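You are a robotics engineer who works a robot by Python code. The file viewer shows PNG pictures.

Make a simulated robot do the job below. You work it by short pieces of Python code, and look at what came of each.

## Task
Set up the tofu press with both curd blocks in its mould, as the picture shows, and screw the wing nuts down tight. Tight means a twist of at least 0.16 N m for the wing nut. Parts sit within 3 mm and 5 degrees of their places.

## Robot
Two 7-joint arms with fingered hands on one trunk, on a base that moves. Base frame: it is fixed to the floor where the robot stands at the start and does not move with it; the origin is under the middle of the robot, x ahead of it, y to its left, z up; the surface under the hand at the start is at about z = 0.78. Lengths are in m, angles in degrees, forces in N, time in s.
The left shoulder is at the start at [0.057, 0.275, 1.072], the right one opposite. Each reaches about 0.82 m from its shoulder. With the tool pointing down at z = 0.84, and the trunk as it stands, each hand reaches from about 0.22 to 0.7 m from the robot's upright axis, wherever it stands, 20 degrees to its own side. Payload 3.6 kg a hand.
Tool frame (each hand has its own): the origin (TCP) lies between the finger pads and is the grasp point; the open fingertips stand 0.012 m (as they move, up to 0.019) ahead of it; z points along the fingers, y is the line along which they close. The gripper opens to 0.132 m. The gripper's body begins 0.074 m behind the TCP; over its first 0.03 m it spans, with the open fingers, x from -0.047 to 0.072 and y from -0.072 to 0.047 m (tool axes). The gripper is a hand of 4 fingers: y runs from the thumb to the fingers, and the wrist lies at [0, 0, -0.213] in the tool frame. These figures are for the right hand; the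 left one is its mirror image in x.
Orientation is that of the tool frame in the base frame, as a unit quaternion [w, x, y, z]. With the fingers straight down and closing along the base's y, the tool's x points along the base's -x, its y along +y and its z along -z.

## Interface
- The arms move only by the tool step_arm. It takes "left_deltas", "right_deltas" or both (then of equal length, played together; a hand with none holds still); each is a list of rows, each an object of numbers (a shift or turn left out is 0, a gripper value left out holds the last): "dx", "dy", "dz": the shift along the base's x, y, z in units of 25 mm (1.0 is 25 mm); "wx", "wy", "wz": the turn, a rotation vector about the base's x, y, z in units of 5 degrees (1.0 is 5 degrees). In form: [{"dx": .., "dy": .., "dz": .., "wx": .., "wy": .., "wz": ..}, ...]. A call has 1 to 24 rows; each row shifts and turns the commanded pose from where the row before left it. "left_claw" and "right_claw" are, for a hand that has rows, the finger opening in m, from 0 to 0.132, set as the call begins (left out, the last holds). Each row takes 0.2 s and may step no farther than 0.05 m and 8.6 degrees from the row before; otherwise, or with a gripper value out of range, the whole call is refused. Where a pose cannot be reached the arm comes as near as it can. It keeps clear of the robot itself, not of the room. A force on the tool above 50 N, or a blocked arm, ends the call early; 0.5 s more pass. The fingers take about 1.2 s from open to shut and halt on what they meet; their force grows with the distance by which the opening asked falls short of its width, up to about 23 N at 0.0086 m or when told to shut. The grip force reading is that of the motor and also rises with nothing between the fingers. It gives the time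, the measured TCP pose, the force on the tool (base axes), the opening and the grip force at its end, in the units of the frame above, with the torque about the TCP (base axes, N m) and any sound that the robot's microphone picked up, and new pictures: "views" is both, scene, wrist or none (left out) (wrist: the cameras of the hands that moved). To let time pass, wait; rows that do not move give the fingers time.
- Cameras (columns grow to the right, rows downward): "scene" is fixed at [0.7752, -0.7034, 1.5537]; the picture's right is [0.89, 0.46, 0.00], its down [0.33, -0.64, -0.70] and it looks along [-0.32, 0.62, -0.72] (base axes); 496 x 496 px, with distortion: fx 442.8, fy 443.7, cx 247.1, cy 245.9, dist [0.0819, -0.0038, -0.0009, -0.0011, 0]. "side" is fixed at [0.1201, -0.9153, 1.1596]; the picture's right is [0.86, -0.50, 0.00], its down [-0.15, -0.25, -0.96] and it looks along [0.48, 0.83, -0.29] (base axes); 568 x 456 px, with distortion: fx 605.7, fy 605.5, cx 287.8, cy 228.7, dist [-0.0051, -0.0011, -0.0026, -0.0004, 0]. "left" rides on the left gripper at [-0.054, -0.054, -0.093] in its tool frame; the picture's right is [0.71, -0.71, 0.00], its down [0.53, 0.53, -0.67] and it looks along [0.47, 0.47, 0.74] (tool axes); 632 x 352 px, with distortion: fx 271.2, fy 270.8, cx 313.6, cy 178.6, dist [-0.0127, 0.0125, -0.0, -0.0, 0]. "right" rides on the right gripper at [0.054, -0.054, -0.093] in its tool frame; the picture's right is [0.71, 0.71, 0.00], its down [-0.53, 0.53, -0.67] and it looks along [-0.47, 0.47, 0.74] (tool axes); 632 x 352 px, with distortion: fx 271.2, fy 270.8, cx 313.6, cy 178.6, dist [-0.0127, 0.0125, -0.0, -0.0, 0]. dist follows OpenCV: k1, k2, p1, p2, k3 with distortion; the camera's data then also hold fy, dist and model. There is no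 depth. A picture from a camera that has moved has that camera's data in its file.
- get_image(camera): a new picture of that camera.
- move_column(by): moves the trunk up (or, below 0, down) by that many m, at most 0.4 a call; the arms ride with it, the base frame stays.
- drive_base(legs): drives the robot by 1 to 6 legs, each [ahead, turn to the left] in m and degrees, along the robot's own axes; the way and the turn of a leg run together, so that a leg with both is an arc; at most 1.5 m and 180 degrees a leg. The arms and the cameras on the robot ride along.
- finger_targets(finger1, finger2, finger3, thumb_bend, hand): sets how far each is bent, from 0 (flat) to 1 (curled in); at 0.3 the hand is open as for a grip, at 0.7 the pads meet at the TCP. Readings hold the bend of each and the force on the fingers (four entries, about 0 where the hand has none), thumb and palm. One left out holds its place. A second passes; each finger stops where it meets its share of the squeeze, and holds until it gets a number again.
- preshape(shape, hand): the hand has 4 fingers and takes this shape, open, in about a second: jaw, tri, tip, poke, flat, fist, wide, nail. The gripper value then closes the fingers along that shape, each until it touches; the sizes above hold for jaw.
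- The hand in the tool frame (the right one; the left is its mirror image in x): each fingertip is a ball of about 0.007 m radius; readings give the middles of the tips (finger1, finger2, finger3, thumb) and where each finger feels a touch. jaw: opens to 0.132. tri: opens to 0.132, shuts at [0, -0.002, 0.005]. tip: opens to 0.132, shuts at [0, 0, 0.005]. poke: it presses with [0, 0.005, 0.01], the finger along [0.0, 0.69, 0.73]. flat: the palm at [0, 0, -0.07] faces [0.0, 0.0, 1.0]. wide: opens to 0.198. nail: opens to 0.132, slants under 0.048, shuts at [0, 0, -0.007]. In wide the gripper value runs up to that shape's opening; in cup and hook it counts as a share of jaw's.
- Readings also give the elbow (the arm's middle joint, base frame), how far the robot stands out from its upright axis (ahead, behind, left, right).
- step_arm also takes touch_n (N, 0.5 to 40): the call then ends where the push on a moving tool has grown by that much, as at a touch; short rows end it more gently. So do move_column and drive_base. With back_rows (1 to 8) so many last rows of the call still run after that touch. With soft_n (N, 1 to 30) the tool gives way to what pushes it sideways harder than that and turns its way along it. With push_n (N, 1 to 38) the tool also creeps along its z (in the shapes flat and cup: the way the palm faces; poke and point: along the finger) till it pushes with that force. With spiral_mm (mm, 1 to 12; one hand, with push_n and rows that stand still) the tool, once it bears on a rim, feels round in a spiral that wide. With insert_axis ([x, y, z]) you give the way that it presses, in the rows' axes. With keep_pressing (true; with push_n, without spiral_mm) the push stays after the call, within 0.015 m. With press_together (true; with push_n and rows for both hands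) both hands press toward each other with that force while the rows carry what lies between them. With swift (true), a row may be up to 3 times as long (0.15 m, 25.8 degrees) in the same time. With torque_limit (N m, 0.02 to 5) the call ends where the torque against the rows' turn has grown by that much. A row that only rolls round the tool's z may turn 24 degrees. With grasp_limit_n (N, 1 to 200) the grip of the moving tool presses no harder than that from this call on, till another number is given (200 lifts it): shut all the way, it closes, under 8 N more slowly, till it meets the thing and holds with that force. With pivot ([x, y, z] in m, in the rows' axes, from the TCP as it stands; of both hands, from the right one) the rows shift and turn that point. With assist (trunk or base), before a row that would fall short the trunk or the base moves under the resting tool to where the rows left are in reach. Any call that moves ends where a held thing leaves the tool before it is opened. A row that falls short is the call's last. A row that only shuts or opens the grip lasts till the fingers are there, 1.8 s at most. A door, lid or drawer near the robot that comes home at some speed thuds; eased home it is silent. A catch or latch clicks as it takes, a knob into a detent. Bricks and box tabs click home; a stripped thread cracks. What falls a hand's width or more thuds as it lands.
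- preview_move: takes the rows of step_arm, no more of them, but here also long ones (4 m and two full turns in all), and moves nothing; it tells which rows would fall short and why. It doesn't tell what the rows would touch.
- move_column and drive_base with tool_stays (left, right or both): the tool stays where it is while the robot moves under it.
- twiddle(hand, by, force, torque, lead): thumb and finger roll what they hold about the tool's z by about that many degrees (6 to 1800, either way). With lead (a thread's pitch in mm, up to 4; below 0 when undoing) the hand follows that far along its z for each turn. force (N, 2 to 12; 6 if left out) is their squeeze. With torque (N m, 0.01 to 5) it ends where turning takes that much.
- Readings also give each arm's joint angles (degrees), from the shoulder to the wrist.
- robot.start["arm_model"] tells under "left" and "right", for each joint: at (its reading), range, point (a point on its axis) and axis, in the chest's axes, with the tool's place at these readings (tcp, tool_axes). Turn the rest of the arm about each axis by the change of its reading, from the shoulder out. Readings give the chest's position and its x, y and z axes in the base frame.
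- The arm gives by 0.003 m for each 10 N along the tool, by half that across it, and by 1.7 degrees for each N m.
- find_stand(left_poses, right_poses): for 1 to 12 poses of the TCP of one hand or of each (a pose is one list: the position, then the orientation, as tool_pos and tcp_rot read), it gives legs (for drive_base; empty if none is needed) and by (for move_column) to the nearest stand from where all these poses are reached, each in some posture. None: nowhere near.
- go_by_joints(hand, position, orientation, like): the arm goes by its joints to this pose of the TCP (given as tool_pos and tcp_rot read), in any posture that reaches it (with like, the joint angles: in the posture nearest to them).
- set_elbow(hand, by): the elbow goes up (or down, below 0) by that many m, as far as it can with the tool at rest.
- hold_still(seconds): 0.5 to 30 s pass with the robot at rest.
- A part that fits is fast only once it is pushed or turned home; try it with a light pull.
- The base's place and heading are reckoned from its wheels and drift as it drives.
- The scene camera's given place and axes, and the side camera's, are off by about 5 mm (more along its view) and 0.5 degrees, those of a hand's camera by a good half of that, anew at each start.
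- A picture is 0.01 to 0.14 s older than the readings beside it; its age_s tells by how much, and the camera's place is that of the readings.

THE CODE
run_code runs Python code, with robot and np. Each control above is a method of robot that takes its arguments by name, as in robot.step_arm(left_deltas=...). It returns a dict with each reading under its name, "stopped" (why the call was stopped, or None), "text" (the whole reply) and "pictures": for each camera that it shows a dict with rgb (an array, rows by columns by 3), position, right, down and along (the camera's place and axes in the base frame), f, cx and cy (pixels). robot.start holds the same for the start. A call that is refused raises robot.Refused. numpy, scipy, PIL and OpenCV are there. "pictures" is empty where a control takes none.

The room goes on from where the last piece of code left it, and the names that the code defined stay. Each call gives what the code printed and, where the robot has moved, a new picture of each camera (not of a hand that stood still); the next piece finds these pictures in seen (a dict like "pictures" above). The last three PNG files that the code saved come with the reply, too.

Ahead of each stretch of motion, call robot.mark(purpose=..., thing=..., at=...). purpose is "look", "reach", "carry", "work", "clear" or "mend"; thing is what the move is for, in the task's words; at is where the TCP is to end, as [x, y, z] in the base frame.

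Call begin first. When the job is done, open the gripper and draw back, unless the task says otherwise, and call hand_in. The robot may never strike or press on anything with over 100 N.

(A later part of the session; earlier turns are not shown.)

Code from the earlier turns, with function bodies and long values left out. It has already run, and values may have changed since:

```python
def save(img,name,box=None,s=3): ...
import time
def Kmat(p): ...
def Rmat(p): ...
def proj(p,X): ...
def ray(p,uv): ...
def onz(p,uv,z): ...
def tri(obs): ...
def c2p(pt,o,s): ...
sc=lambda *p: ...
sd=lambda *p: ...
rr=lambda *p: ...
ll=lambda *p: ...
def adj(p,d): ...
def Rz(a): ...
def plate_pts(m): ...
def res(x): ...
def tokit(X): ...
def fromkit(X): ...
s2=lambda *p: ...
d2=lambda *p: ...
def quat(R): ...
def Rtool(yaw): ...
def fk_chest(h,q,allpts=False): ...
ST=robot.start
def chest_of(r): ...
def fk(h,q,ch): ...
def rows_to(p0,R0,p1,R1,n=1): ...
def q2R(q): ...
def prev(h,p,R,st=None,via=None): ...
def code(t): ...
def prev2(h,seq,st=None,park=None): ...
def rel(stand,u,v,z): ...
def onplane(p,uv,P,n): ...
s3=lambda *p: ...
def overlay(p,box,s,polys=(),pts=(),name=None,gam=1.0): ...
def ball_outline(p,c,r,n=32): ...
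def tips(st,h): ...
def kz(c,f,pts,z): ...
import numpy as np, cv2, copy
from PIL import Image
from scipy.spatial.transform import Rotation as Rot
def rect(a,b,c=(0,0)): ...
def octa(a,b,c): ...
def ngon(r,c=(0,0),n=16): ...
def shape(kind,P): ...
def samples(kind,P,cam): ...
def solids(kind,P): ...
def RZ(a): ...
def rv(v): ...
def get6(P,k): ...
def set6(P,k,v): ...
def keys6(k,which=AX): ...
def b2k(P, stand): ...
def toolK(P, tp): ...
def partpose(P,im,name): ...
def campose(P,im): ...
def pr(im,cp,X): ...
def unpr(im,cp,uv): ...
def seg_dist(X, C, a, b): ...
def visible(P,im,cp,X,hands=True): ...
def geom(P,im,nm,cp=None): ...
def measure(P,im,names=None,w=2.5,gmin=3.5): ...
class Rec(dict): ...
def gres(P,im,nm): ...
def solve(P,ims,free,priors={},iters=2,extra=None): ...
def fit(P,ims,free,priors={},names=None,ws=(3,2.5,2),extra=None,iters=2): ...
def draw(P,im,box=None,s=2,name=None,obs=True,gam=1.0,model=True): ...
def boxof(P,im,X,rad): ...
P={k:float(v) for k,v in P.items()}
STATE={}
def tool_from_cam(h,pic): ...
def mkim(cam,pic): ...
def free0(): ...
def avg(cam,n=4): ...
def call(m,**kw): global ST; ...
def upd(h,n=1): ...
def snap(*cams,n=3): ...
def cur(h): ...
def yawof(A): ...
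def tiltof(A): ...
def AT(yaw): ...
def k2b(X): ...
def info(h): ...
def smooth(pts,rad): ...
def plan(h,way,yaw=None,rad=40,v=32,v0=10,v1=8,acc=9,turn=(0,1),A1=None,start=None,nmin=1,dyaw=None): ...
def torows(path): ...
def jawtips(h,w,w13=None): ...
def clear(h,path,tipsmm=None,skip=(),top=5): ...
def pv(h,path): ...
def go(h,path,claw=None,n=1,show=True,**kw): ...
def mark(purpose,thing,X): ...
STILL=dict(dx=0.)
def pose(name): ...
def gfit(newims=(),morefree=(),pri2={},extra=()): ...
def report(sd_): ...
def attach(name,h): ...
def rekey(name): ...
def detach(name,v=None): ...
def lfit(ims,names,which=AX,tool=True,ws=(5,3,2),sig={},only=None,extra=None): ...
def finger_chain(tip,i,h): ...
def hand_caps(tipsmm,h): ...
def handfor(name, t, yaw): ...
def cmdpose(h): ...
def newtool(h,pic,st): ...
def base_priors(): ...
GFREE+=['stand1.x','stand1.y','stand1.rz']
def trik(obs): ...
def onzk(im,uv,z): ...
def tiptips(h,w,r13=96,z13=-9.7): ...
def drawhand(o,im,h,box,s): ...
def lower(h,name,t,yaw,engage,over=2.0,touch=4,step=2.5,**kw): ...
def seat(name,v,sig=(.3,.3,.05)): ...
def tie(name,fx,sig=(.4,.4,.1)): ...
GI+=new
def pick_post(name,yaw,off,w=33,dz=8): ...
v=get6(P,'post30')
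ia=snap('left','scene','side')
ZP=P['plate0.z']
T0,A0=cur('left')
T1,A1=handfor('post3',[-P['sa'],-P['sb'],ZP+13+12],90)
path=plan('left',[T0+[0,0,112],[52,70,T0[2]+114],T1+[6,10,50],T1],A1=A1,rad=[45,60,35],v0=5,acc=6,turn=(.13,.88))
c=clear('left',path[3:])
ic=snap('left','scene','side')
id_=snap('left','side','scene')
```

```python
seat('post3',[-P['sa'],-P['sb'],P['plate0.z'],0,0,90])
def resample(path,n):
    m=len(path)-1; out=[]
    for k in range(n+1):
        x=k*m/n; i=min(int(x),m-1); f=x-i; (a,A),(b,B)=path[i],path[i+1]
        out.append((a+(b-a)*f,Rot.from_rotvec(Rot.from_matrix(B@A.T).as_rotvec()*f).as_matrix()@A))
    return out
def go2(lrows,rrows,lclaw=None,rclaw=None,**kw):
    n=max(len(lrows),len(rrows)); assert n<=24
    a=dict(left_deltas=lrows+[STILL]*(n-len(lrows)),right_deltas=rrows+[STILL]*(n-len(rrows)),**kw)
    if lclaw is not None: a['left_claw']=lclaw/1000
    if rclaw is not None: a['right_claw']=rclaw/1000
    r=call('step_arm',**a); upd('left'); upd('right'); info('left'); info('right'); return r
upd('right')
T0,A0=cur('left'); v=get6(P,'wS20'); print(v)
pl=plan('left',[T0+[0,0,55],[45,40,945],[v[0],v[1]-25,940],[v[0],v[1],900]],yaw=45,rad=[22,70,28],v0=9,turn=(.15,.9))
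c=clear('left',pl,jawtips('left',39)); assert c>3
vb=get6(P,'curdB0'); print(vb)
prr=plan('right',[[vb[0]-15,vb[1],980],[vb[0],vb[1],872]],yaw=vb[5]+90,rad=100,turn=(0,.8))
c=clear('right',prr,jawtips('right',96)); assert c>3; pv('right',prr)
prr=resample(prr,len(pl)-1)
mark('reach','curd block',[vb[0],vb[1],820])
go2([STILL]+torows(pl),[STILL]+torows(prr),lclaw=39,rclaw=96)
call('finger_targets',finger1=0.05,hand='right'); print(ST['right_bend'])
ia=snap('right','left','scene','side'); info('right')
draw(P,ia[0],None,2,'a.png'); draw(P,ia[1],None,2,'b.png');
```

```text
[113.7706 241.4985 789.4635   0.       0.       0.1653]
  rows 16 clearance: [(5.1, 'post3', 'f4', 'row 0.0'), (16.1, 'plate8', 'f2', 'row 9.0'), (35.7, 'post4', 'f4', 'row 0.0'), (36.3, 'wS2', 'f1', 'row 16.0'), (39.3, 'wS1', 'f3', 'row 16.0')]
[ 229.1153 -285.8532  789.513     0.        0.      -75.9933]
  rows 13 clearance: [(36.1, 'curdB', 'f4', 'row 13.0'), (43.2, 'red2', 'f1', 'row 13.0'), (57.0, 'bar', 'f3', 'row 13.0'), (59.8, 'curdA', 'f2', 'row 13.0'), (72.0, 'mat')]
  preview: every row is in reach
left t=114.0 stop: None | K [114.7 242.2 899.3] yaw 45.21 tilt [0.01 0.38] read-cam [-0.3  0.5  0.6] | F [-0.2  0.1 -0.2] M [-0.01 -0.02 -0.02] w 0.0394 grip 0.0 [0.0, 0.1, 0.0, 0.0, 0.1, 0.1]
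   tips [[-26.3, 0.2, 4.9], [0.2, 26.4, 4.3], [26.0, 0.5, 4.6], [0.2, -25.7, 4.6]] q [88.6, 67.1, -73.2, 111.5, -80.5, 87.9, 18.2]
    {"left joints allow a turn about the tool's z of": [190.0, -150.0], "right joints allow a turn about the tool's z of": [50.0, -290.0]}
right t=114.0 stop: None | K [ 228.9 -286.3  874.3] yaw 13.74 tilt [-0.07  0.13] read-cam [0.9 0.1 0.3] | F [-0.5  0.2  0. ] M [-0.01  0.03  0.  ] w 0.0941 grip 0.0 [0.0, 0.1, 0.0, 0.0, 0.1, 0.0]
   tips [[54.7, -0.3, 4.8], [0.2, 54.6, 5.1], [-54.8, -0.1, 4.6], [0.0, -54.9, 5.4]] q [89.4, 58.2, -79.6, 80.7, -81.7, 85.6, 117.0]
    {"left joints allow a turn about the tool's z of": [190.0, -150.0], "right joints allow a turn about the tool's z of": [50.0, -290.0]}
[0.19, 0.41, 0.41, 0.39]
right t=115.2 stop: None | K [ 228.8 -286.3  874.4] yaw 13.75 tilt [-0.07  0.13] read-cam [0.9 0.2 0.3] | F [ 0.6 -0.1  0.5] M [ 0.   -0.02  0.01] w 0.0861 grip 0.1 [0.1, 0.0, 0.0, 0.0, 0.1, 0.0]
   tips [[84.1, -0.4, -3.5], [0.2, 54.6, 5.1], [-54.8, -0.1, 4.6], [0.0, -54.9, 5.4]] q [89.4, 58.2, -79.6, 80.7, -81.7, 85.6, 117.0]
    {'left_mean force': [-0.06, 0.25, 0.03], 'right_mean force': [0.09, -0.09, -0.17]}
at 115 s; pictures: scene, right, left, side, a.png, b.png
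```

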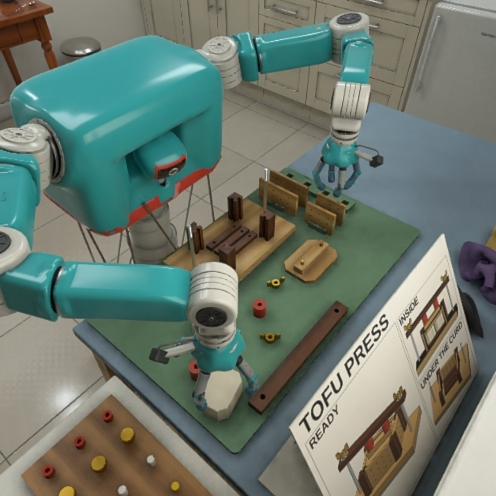

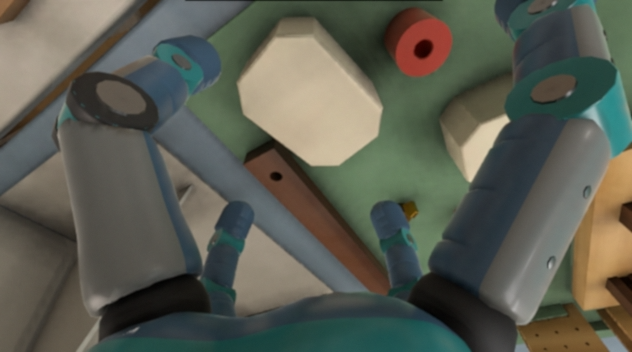

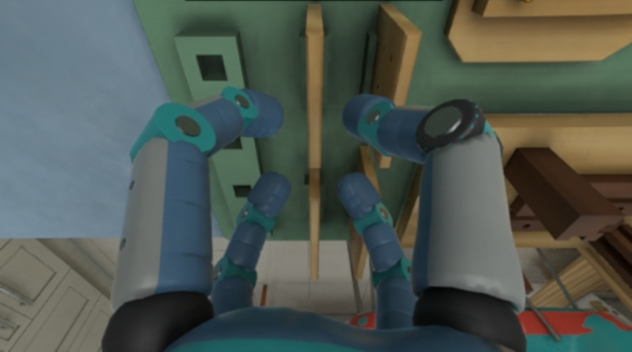

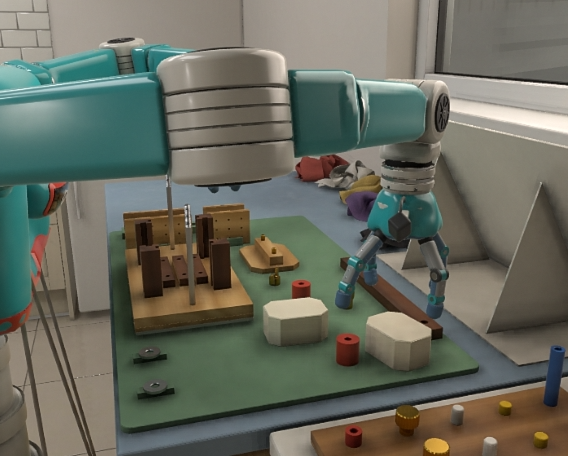

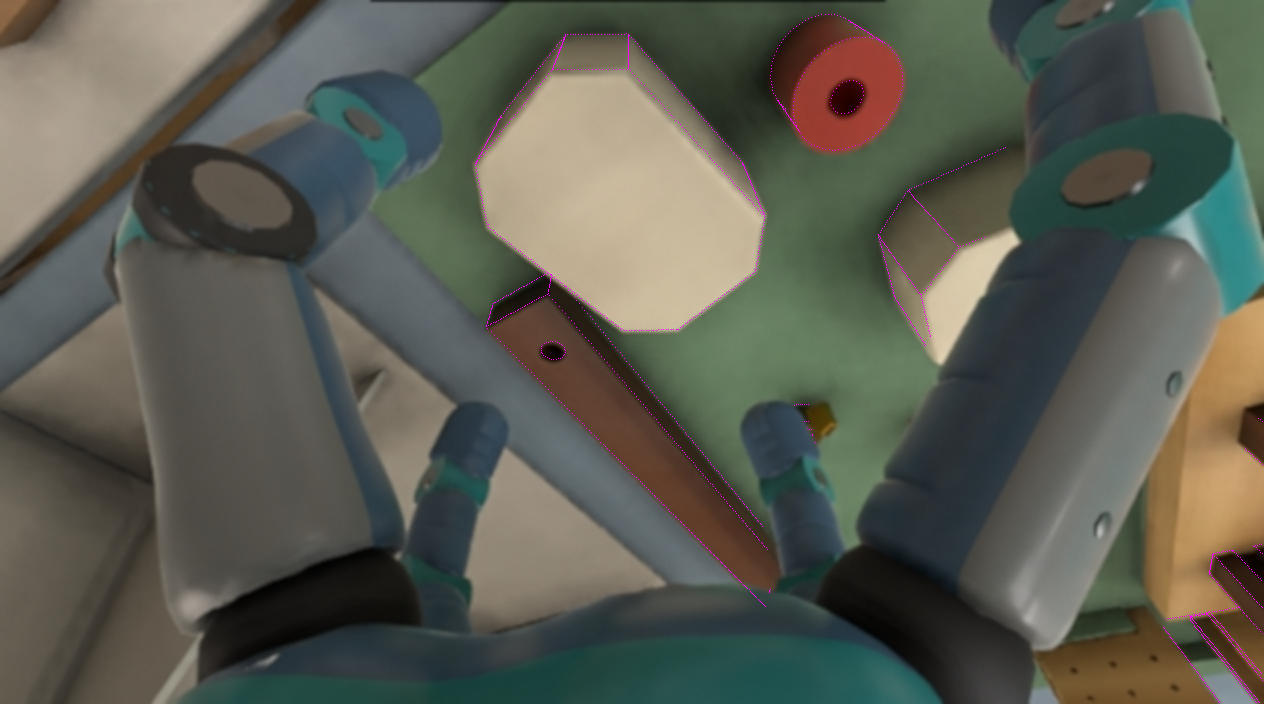

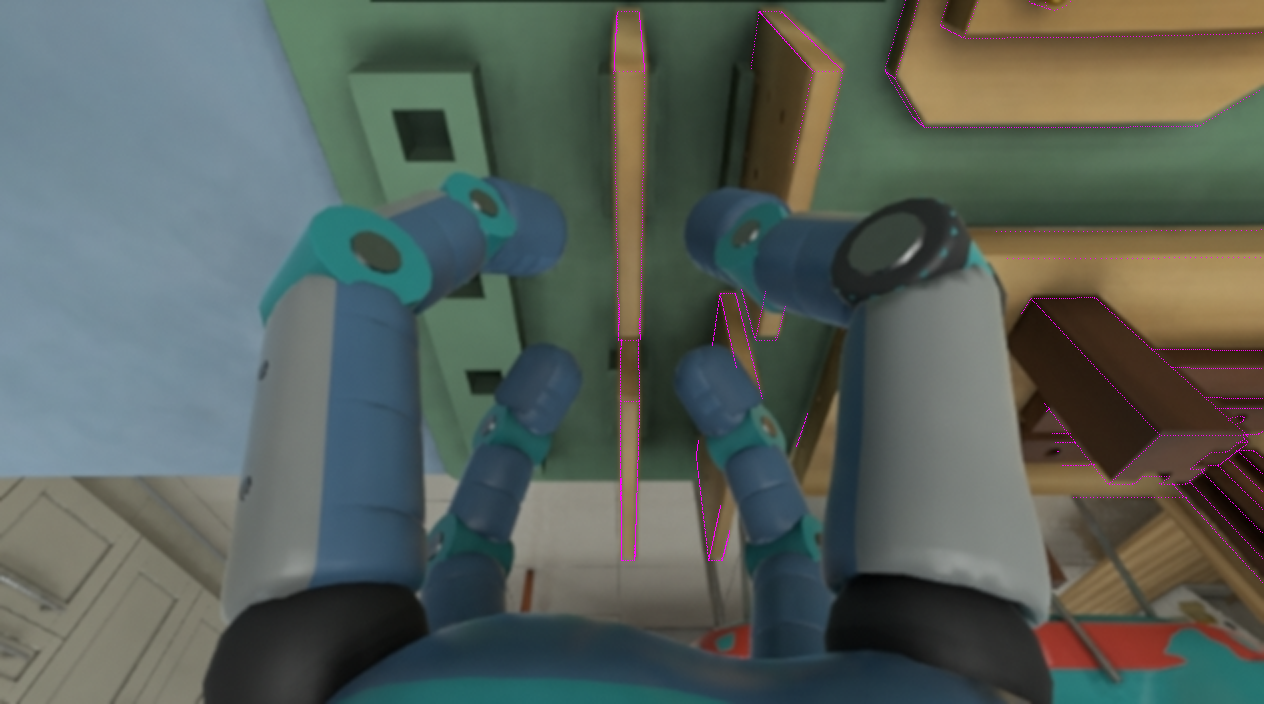

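```python
tie('post2',lambda P:np.array([P['sa'],P['sb'],P['plate0.z']])); tie('post4',lambda P:np.array([P['sa'],-P['sb'],P['plate0.z']])); tie('post3',lambda P:np.array([-P['sa'],-P['sb'],P['plate0.z']]))
for n_ in ('post2','post3','post4'): k=STATE[n_][0]; P[k+'.rx']=P[k+'.ry']=0.
new=[ia[0],ia[1]]; GI+=new
t=time.time(); sd_,med,n=gfit(new); print(time.time()-t,med,n); report(sd_)
for im in new: tp=im['tool'][im['cam']]; print(tp['key'],toolK(P,tp)[0].round(1),get6(P,tp['key']).round(2))
print(cmdpose('right'))
vb=get6(P,'curdB0'); print(vb); ztop=vb[2]+P['cu_h']
path=plan('right',[[vb[0],vb[1],ztop-7]],yaw=vb[5]+90,v=18,v1=5); clear('right',path)
im=ia[3]; box=(320,190,470,380); Image.fromarray(drawhand(draw(P,im,box,6,model=False),im,'right',box,6)).save('a.png')
```

```text
47.138956785202026 0.18782272387906415 16649
pl_a=80.02 pl_b=144.84 pl_t=20.11 sk=7.99 sa=48.88 sb=68.81 da=24.75 db=34.99 dr=2.68 dh=5.28 st=121.79 st_r=3.83 st_h=140.54 po_a=12.83 po_g=4.43 po_d=4.82 po_h=69.43 wl=60.32 ws=40.26 wt=3.58 wh=66.48 sl_a=8.99 sl_b=52.94 sl_h=11.37 sl_r=3.42 cu_a=39.60 cu_b=28.58 cu_c=12.70 cu_h=38.66 fo_a=42.58 fo_b=62.70 fo_c=15.81 fo_t=9.35 fo_ra=11.82 fo_rb=53.96 fo_rh=16.15 fo_p=38.00 fo_pr=3.63 fo_ph=8.97 re_r=13.77 re_i=4.34 re_h=29.36 ba_a=14.81 ba_b=144.64 ba_h=15.38 ba_r=4.71 wa_r=12.91 wa_i=4.40 wa_h=2.50 nu_r=9.01 nu_i=4.01 nu_h=11.12 mat=789.87 plate0.z=817.43 stand0.x=418.02 stand0.y=-66.80 stand0.rz=-13.60 stand1.x=418.87 stand1.y=-65.16 stand1.rz=-13.22
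sd mat=0.87 sb=0.10 stand0.x=0.49 stand0.y=0.48 stand0.rz=0.06 stand1.x=0.36 stand1.y=0.36 stand1.rz=0.07
scene [ 5.85 -1.06  6.15  0.   -0.21 -0.25]
side [-0.79  4.15  0.29  0.1  -0.   -0.26]
left [ 1.73  1.82  0.96  0.26 -0.08 -0.3 ]
right [-2.2   3.96 -0.51 -0.28  0.05 -0.1 ]
tool89 [ 228.5 -286.3  873.9] [-0.15  0.06 -0.47 -0.05 -0.02  0.01]
tool90 [113.6 242.1 899.1] [-0.82 -0.01 -0.14 -0.07 -0.02 -0.05]
[ 228.4366 -285.9105  874.1319]
[ 228.7589 -285.6496  789.927     0.        0.      -75.758 ]
  rows 4 clearance: [(7.4, 'curdB', 'f2', 'row 3.0'), (8.1, 'bar', 'f3', 'row 4.0'), (11.0, 'red2', 'f1', 'row 4.0'), (21.0, 'mat'), (43.2, 'curdA', 'f2', 'row 4.0')]
at 115 s; pictures: scene, side, a.png
```

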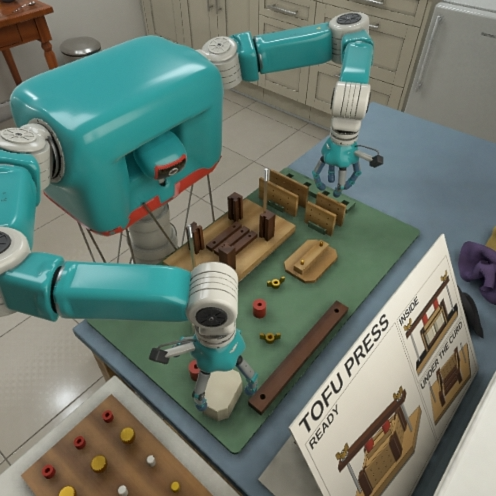

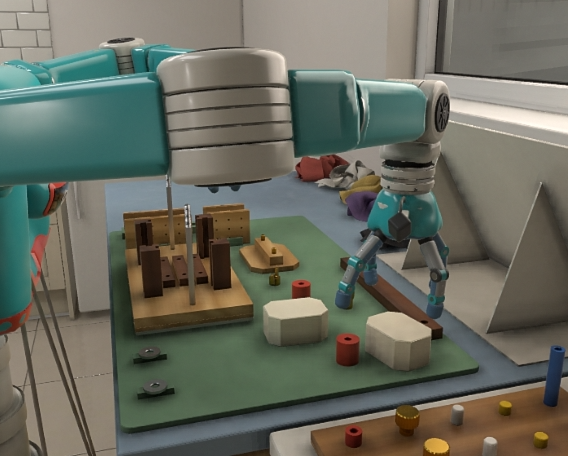

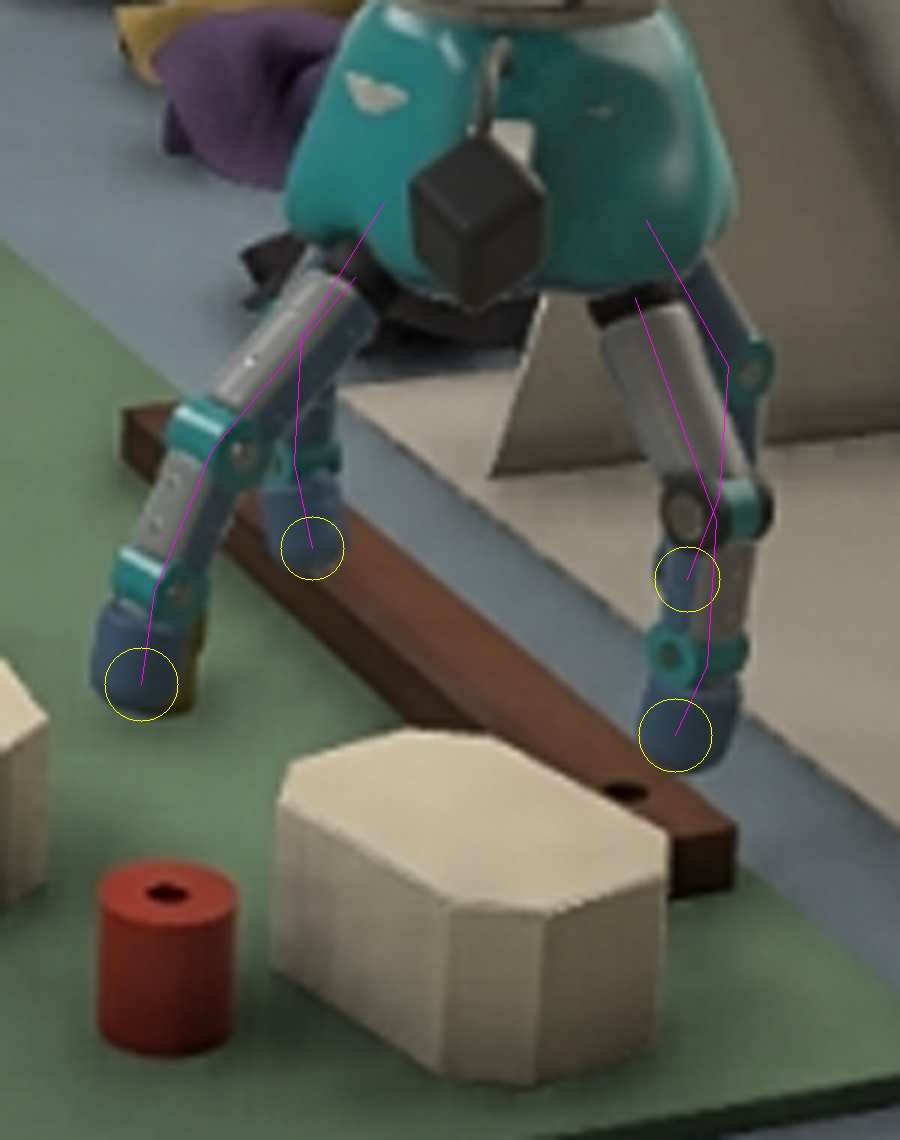

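```python
go('right',path,grasp_limit_n=8)
call('finger_targets',finger2=0.52,thumb_bend=0.52,hand='right'); print(ST['right_bend'])
upd('right'); attach('curdB','right'); ib=snap('right','side'); info('right'); lfit(ib,['curdB'])
draw(P,ib[0],None,2,'a.png');
```

```text
right t=116.5 stop: None | K [ 229.2 -286.2  821.7] yaw 14.29 tilt [0.11 0.06] read-cam [0.3 0.5 0.2] | F [-0.5  0.4 -0.2] M [0.03 0.01 0.04] w 0.0939 grip 0.1 [0.0, 0.0, 0.0, 0.1, 0.1, 0.1]
   tips [[92.7, -0.3, -8.7], [0.2, 54.6, 5.1], [-54.8, -0.1, 4.6], [0.0, -54.9, 5.4]] q [84.6, 56.5, -81.0, 80.4, -84.7, 80.2, 116.6]
    {"right joints allow a turn about the tool's z of": [50.0, -280.0]}
[0.12, 0.44, 0.41, 0.4]
right t=118.5 stop: None | K [ 228.3 -285.3  821.5] yaw 14.31 tilt [ 0.12 -0.01] read-cam [ 0.6 -0.3 -0. ] | F [ 0.1 -1.   1.2] M [-0.02 -0.03  0.  ] w 0.0856 grip 5.0 [0.0, 4.7, 0.0, 0.1, 5.1, 0.0]
   tips [[90.8, -0.7, -8.0], [-0.4, 49.0, 5.3], [-54.8, -0.1, 4.6], [0.3, -39.7, 6.3]] q [84.7, 56.5, -81.0, 80.6, -84.8, 80.2, 116.9]
    {'left_mean force': [0.02, 0.12, -0.04], 'right_mean force': [-0.16, -0.66, 0.3], 'right_touch': [None, [-0.0001, 0.0452, 0.0053], None, [-0.0001, -0.0346, 0.0074]]}
curdB par [ -1.35   3.1  -31.22   1.77   1.45 -88.27] sd [0.09 0.14 0.12 0.17 0.14 0.16] | K [ 226.66 -282.4   790.78] tilt [1.53 1.78] yaw -74.07 nobs [241, 138]
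 tool corr [array([ 0.41,  0.16,  0.47,  0.05, -0.06, -0.1 ])] med 0.37 756
at 119 s; pictures: scene, right, side, a.png
```

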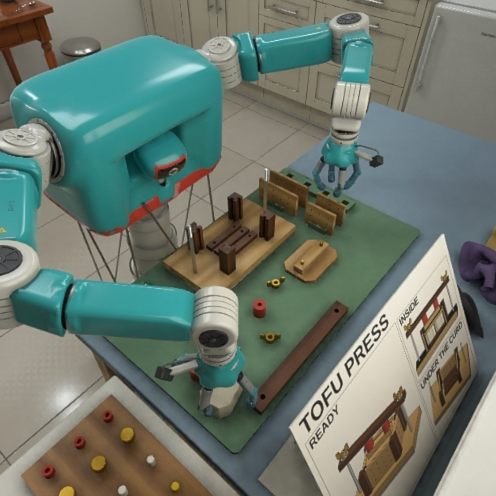

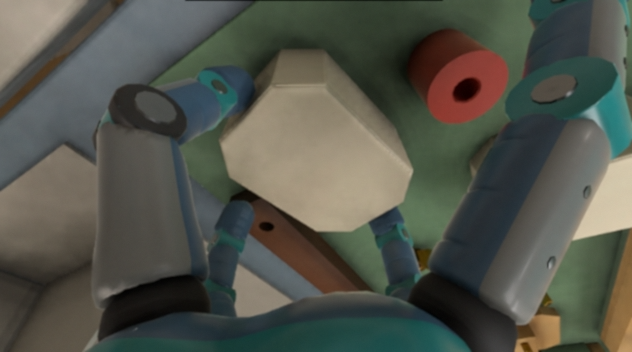

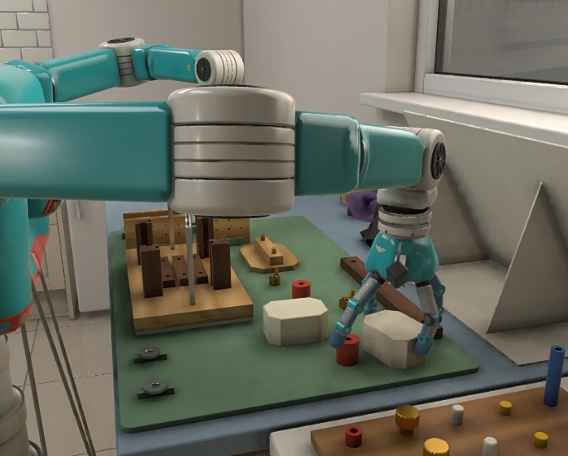

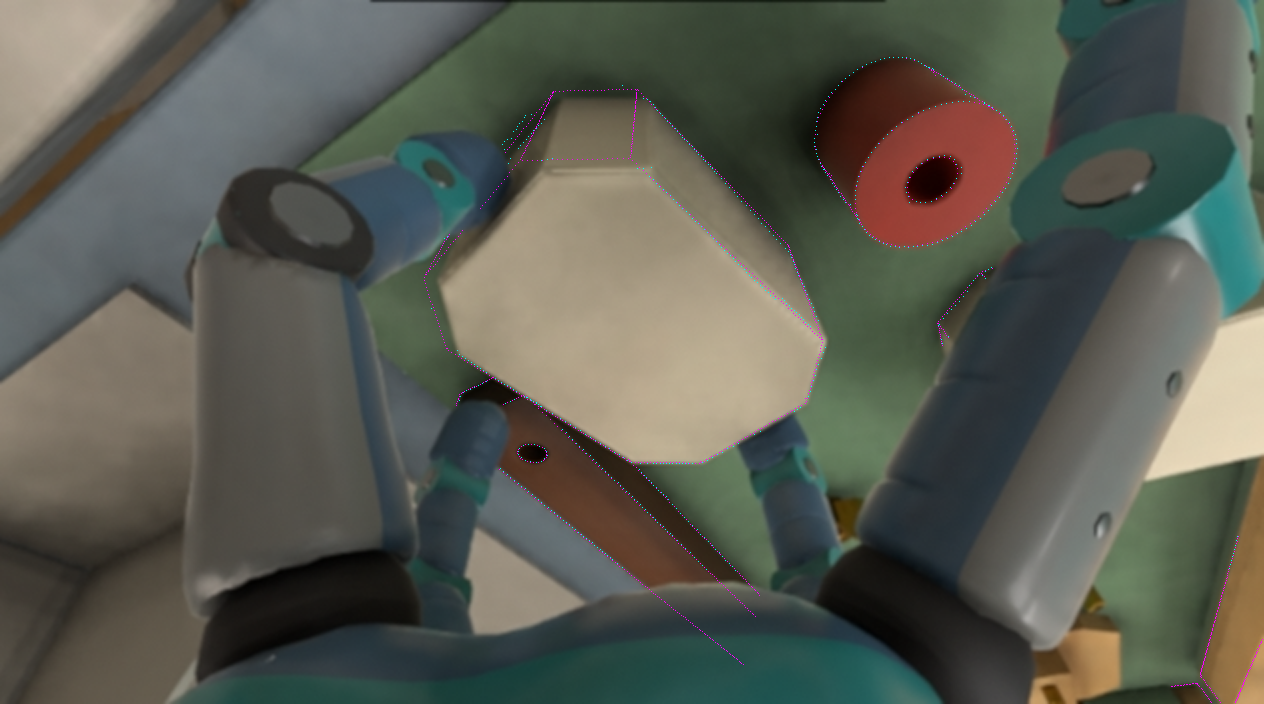

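```python
k=STATE['curdB'][0]; set6(P,k,[0,5.3,-31.5,0,0,-90]); lfit(ib,['curdB'],ws=(4,3,2))
ZS=P['plate0.z']+P['sl_h']; T0,A0=cur('right')
T1,A1=handfor('curdB',[0,31,ZS+22],0)
path=plan('right',[T0+[0,0,85],[150,-90,940],T1+[14,-6,58],T1],A1=A1,rad=[45,70,38],v0=5,acc=6,v=28,turn=(.12,.75))
c=clear('right',path[2:]); pv('right',path)
draw(P,ib[0],None,2,'a.png');
```

```text
curdB par [ -0.53   5.01 -32.37   0.14   0.19 -89.54] sd [0.07 0.07 0.08 0.1  0.12 0.1 ] | K [ 227.11 -280.55  789.97] tilt [0.19 0.18] yaw -75.30 nobs [335, 141]
 tool corr [array([ 0.56,  0.01,  0.79, -0.02, -0.03, -0.06])] med 0.31 856
  rows 19 clearance: [(0.7, 'post2', 'curdB', 'row 16.8'), (2.8, 'post1', 'curdB', 'row 19.0'), (16.9, 'plate8', 'f3', 'row 19.0'), (18.9, 'red2', 'curdB', 'row 0.2'), (19.1, 'bar', 'curdB', 'row 0.0')]
  preview: every row is in reach
at 119 s; pictures: scene, side, a.png
```

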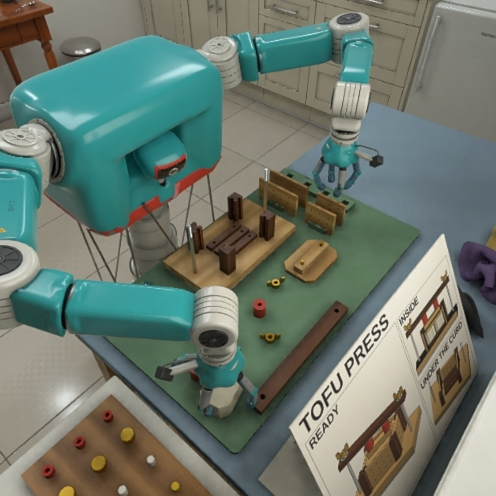

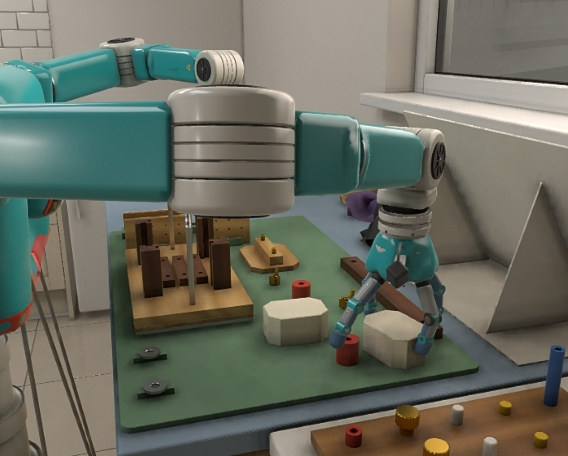

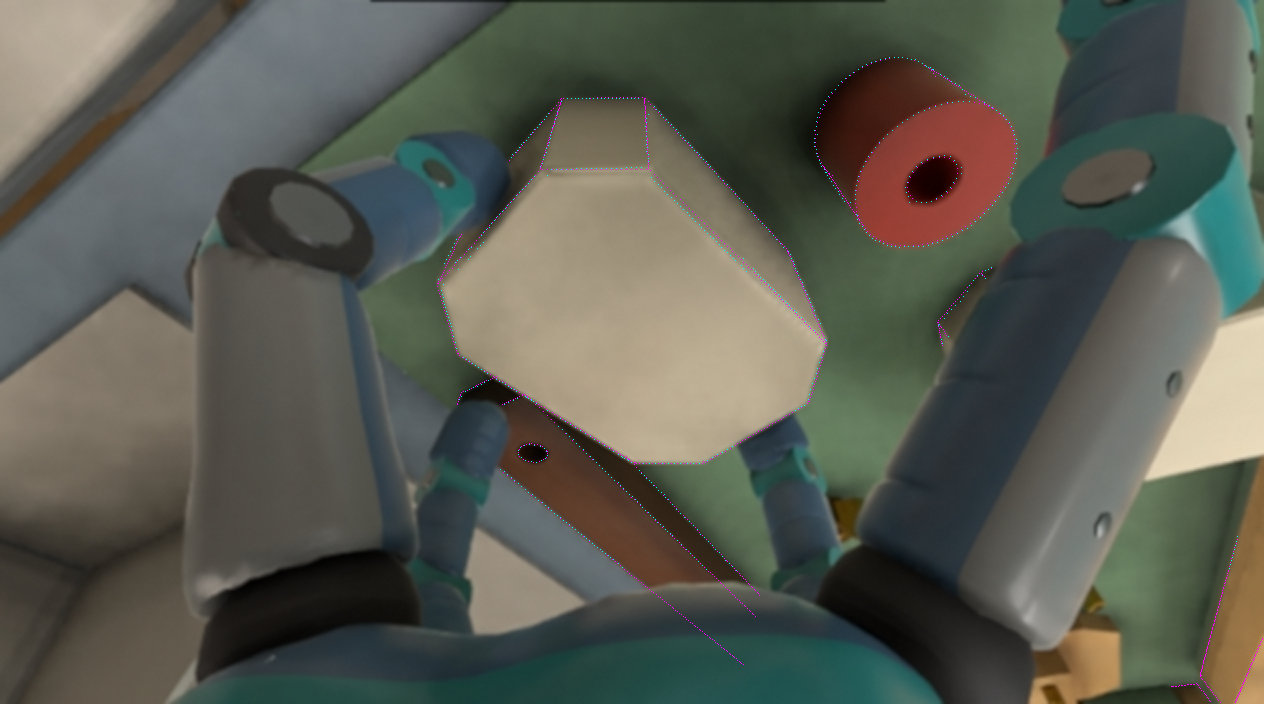

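```python
T1,A1=handfor('curdB',[0,22,ZS+24],0)
path=plan('right',[T0+[0,0,85],[150,-80,935],T1+[12,-6,55],T1],A1=A1,rad=[45,70,38],v0=4,acc=5,v=28,turn=(.12,.72))
c=clear('right',path[2:]); assert c>4
mark('carry','curd block',handfor('curdB',[0,31.3,ZS],0)[0])
go('right',path)
rekey('curdB'); ic=snap('right','scene','side'); lfit(ic,['curdB'],ws=(7,4,2))
draw(P,ic[0],None,2,'a.png'); draw(P,ic[2],boxof(P,ic[2],[0,22,860],90),8,'c.png');
```

```text
rows 20 clearance: [(6.9, 'post2', 'curdB', 'row 18.8'), (8.0, 'post1', 'curdB', 'row 20.0'), (17.3, 'post4', 'curdB', 'row 12.5'), (17.7, 'bar', 'curdB', 'row 0.0'), (18.3, 'mat')]
right t=123.4 stop: None | K [  5.9  21.8 884.7] yaw 89.96 tilt [ 0.26 -0.11] read-cam [-0.5 -0.5 -0.5] | F [ 0.5  0.5 -2.8] M [ 0.01 -0.01  0.04] w 0.0854 grip 4.6 [0.0, 4.7, 0.0, 0.1, 4.7, 0.0]
   tips [[90.8, -0.7, -8.0], [0.1, 49.4, 4.4], [-54.8, -0.1, 4.6], [-0.4, -38.8, 7.0]] q [100.7, 24.0, -75.4, 107.1, -83.2, 85.7, 103.7]
    {'right_touch': [None, [-0.0004, 0.0454, 0.0054], None, [-0.0004, -0.0354, 0.0077]], "right joints allow a turn about the tool's z of": [70.0, -270.0]}
curdB par [  0.13   5.49 -33.16  -0.13  -1.59 -90.18] sd [0.07 0.07 0.08 0.11 0.11 0.1 ] | K [  1.65  22.15 851.57] tilt [ 1.85 -0.27] yaw -0.28 nobs [326, 45, 70]
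 tool corr [array([ 1.15,  0.1 ,  0.04, -0.  , -0.02, -0.06])] med 0.28 1393
at 123 s; pictures: scene, right, side, a.png, c.png
```

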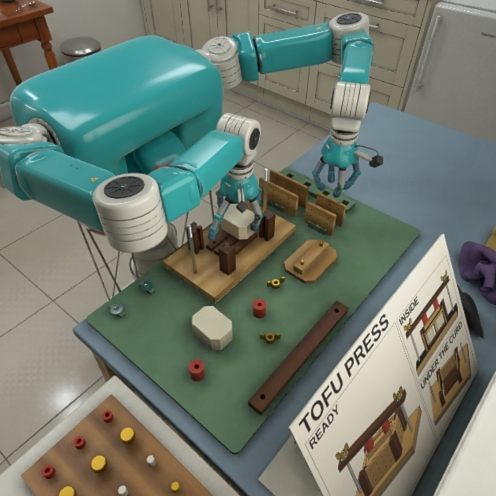

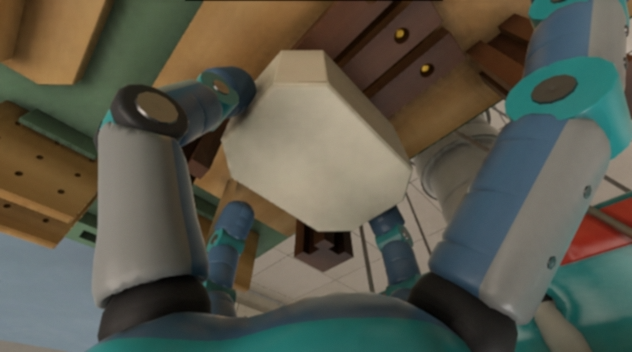

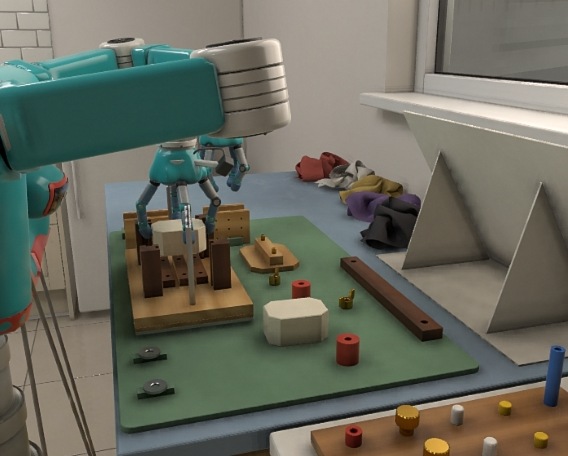

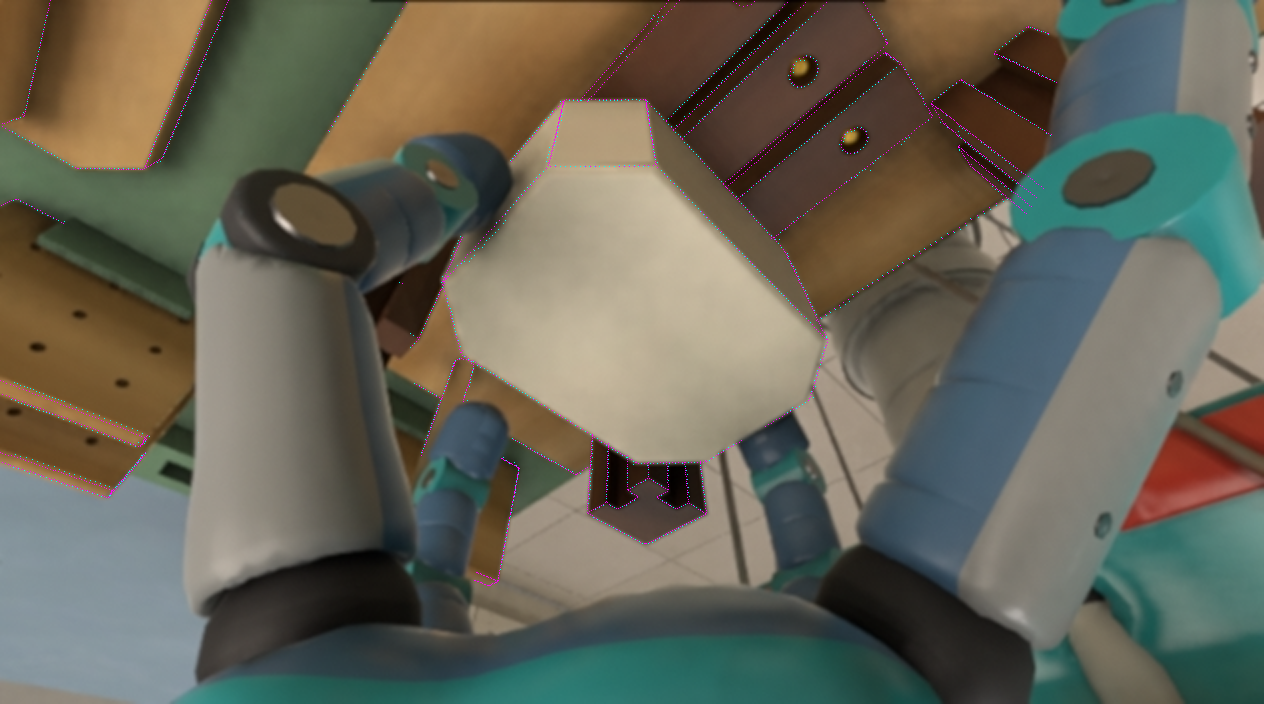

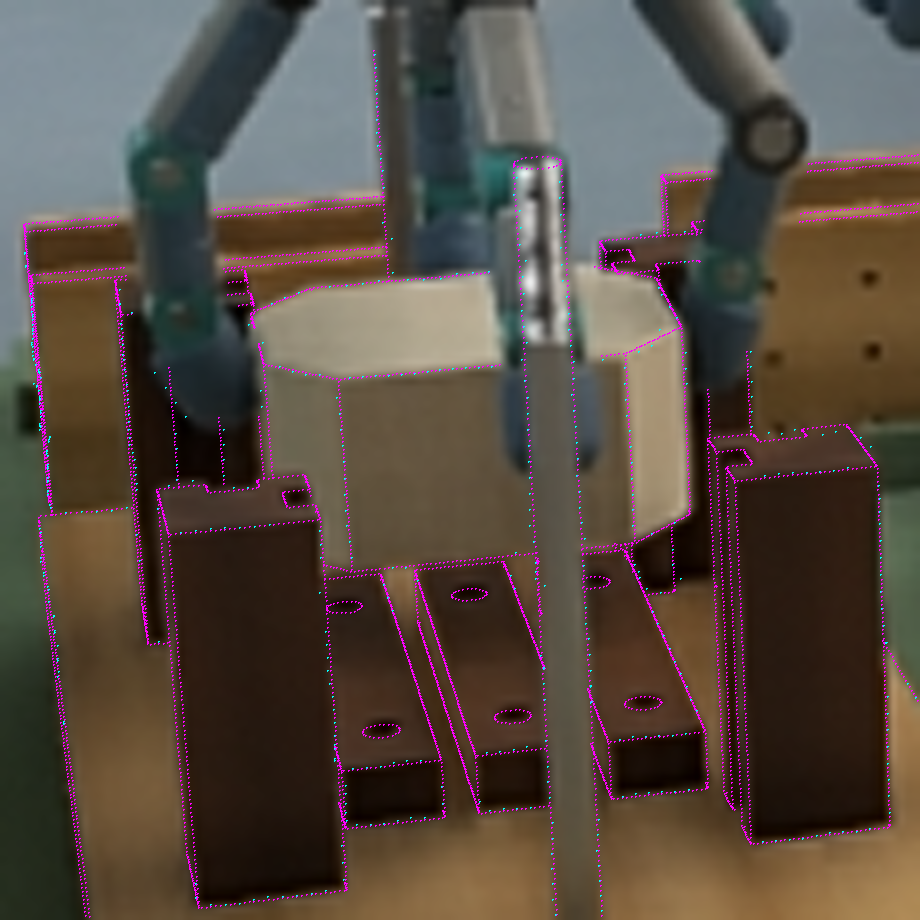

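```python
ZS=P['plate0.z']+P['sl_h']; CV=31.3
r=lower('right','curdB',[0,CV,ZS],0,1,over=3,touch=3,step=1.6)
rekey('curdB'); id_=snap('right','side','scene'); lfit(id_,['curdB'])
draw(P,id_[0],None,2,'a.png');
```

```text
right t=125.7 stop: stopped in row 9 (right hand): the force on the tool changed by as much as was asked; the commanded pose now lies on the row's line, as far along as the tool got | K [  2.6  32.5 861.9] yaw 89.77 tilt [-1.56 -0.07] read-cam [ 0.2 -0.8  0. ] | F [ 0.1 -0.5  0.5] M [-0.05  0.06 -0.03] w 0.0853 grip 4.6 [0.0, 4.4, 0.0, 0.0, 5.2, 0.1]
   tips [[90.8, -0.7, -8.0], [0.1, 49.4, 4.4], [-54.8, -0.1, 4.6], [-0.4, -38.8, 7.0]] q [100.1, 20.2, -77.9, 104.3, -84.8, 85.4, 104.3]
    {'right_touch': [None, [0.0003, 0.0449, 0.0052], None, [-0.0002, -0.0349, 0.0076]], "right joints allow a turn about the tool's z of": [70.0, -270.0], 'stopped in row 9 (right hand)': "the force on the tool changed by as much as was asked; the commanded pose now lies on the row's line, as far along as the tool got"}
curdB par [  0.24   5.53 -32.48  -0.08  -1.79 -90.18] sd [0.07 0.07 0.08 0.11 0.12 0.1 ] | K [ -1.2   31.58 830.28] tilt [ 0.18 -0.17] yaw -0.35 nobs [328, 70, 40]
 tool corr [array([ 1.66, -0.25,  0.91, -0.06, -0.01,  0.05])] med 0.24 1370
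at 126 s; pictures: scene, right, side, a.png
```

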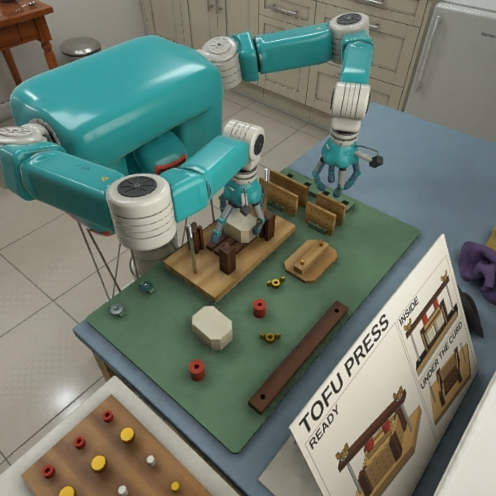

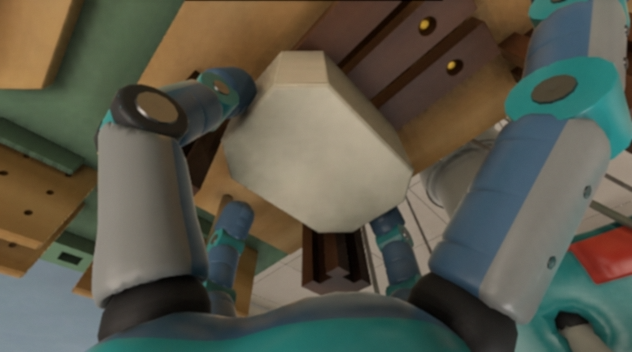

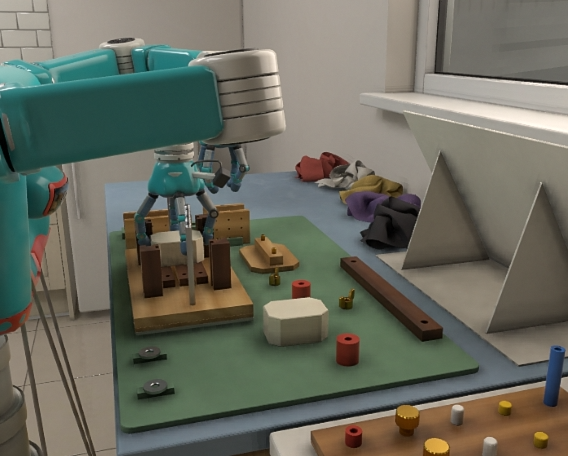

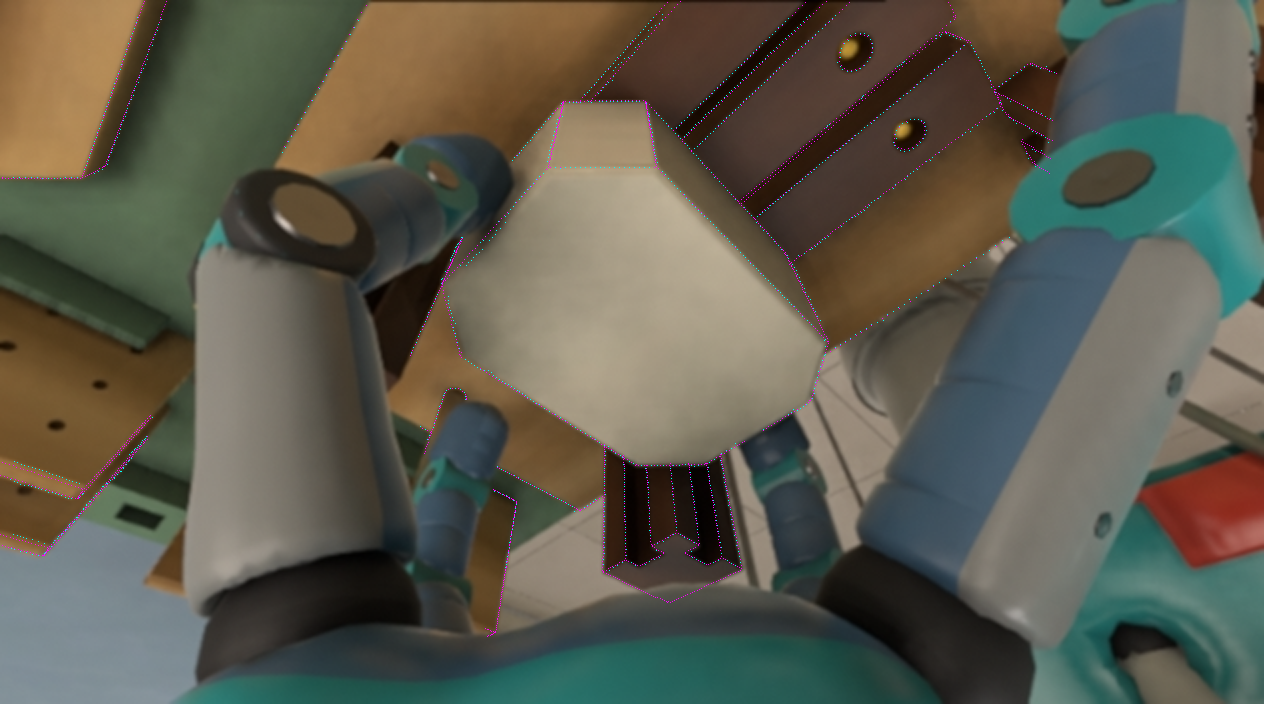

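```python
for im in (ic[0],id_[0]): GFREE.extend(keys6(im['state']['curdB'][0]))
new=[ic[0],id_[0],id_[1],id_[2]]; GI+=new
t=time.time(); sd_,med,n=gfit(new); print(time.time()-t,med,n); report(sd_)
for im in GI:
    if im['cam']=='right': tp=im['tool'][im['cam']]; print(tp['key'],toolK(P,tp)[0].round(1),get6(P,tp['key']).round(2))
t,R=pose('curdB'); print(t,np.degrees(Rot.from_matrix(R).as_rotvec()),P['plate0.z']+P['sl_h'])
draw(P,id_[1],boxof(P,id_[1],[0,22,850],70),10,'c.png');
```

```text
86.30889177322388 0.19367708799688316 21296
pl_a=80.06 pl_b=145.03 pl_t=20.09 sk=8.00 sa=48.94 sb=68.93 da=24.78 db=35.00 dr=2.70 dh=5.35 st=121.99 st_r=3.86 st_h=140.65 po_a=12.83 po_g=4.44 po_d=4.82 po_h=69.66 wl=60.41 ws=40.35 wt=3.65 wh=66.44 sl_a=9.02 sl_b=52.96 sl_h=11.50 sl_r=3.50 cu_a=39.67 cu_b=28.62 cu_c=12.81 cu_h=38.66 fo_a=42.63 fo_b=62.77 fo_c=15.88 fo_t=9.42 fo_ra=11.82 fo_rb=54.03 fo_rh=16.16 fo_p=38.03 fo_pr=3.60 fo_ph=9.01 re_r=13.76 re_i=4.31 re_h=29.37 ba_a=14.84 ba_b=144.89 ba_h=15.40 ba_r=4.69 wa_r=12.95 wa_i=4.32 wa_h=2.50 nu_r=9.01 nu_i=4.03 nu_h=11.22 mat=789.40 plate0.z=817.03 stand0.x=417.81 stand0.y=-67.36 stand0.rz=-13.64 stand1.x=418.55 stand1.y=-65.52 stand1.rz=-13.26
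sd mat=0.85 sb=0.09 stand0.x=0.40 stand0.y=0.40 stand0.rz=0.05 stand1.x=0.26 stand1.y=0.26 stand1.rz=0.05
scene [ 5.26 -2.68  6.75  0.01 -0.25 -0.27]
side [-1.86  2.83  0.04  0.09 -0.04 -0.26]
left [ 1.74  1.5   1.15  0.26 -0.07 -0.33]
right [-1.78  2.88 -0.54 -0.28  0.05 -0.16]
tool2 [ -36.3 -196.3 1127.8] [-0.12 -0.04  0.63 -0.    0.03  0.02]
tool24 [  12.4 -249.4 1126.6] [ 0.45  0.51 -0.2   0.02 -0.02 -0.02]
tool89 [ 228.9 -285.6  873.6] [-0.21  0.2  -0.83 -0.05 -0.02 -0.02]
tool95 [  6.1  22.4 884.5] [-0.    0.18 -0.21  0.02  0.   -0.08]
tool97 [  3.3  32.7 862.5] [ 0.51 -0.19  0.66 -0.05  0.    0.08]
[ -1.1714  31.68   829.9374] [ 0.1646 -0.1009 -0.3133] 828.5240624811045
at 126 s; pictures: c.png
```

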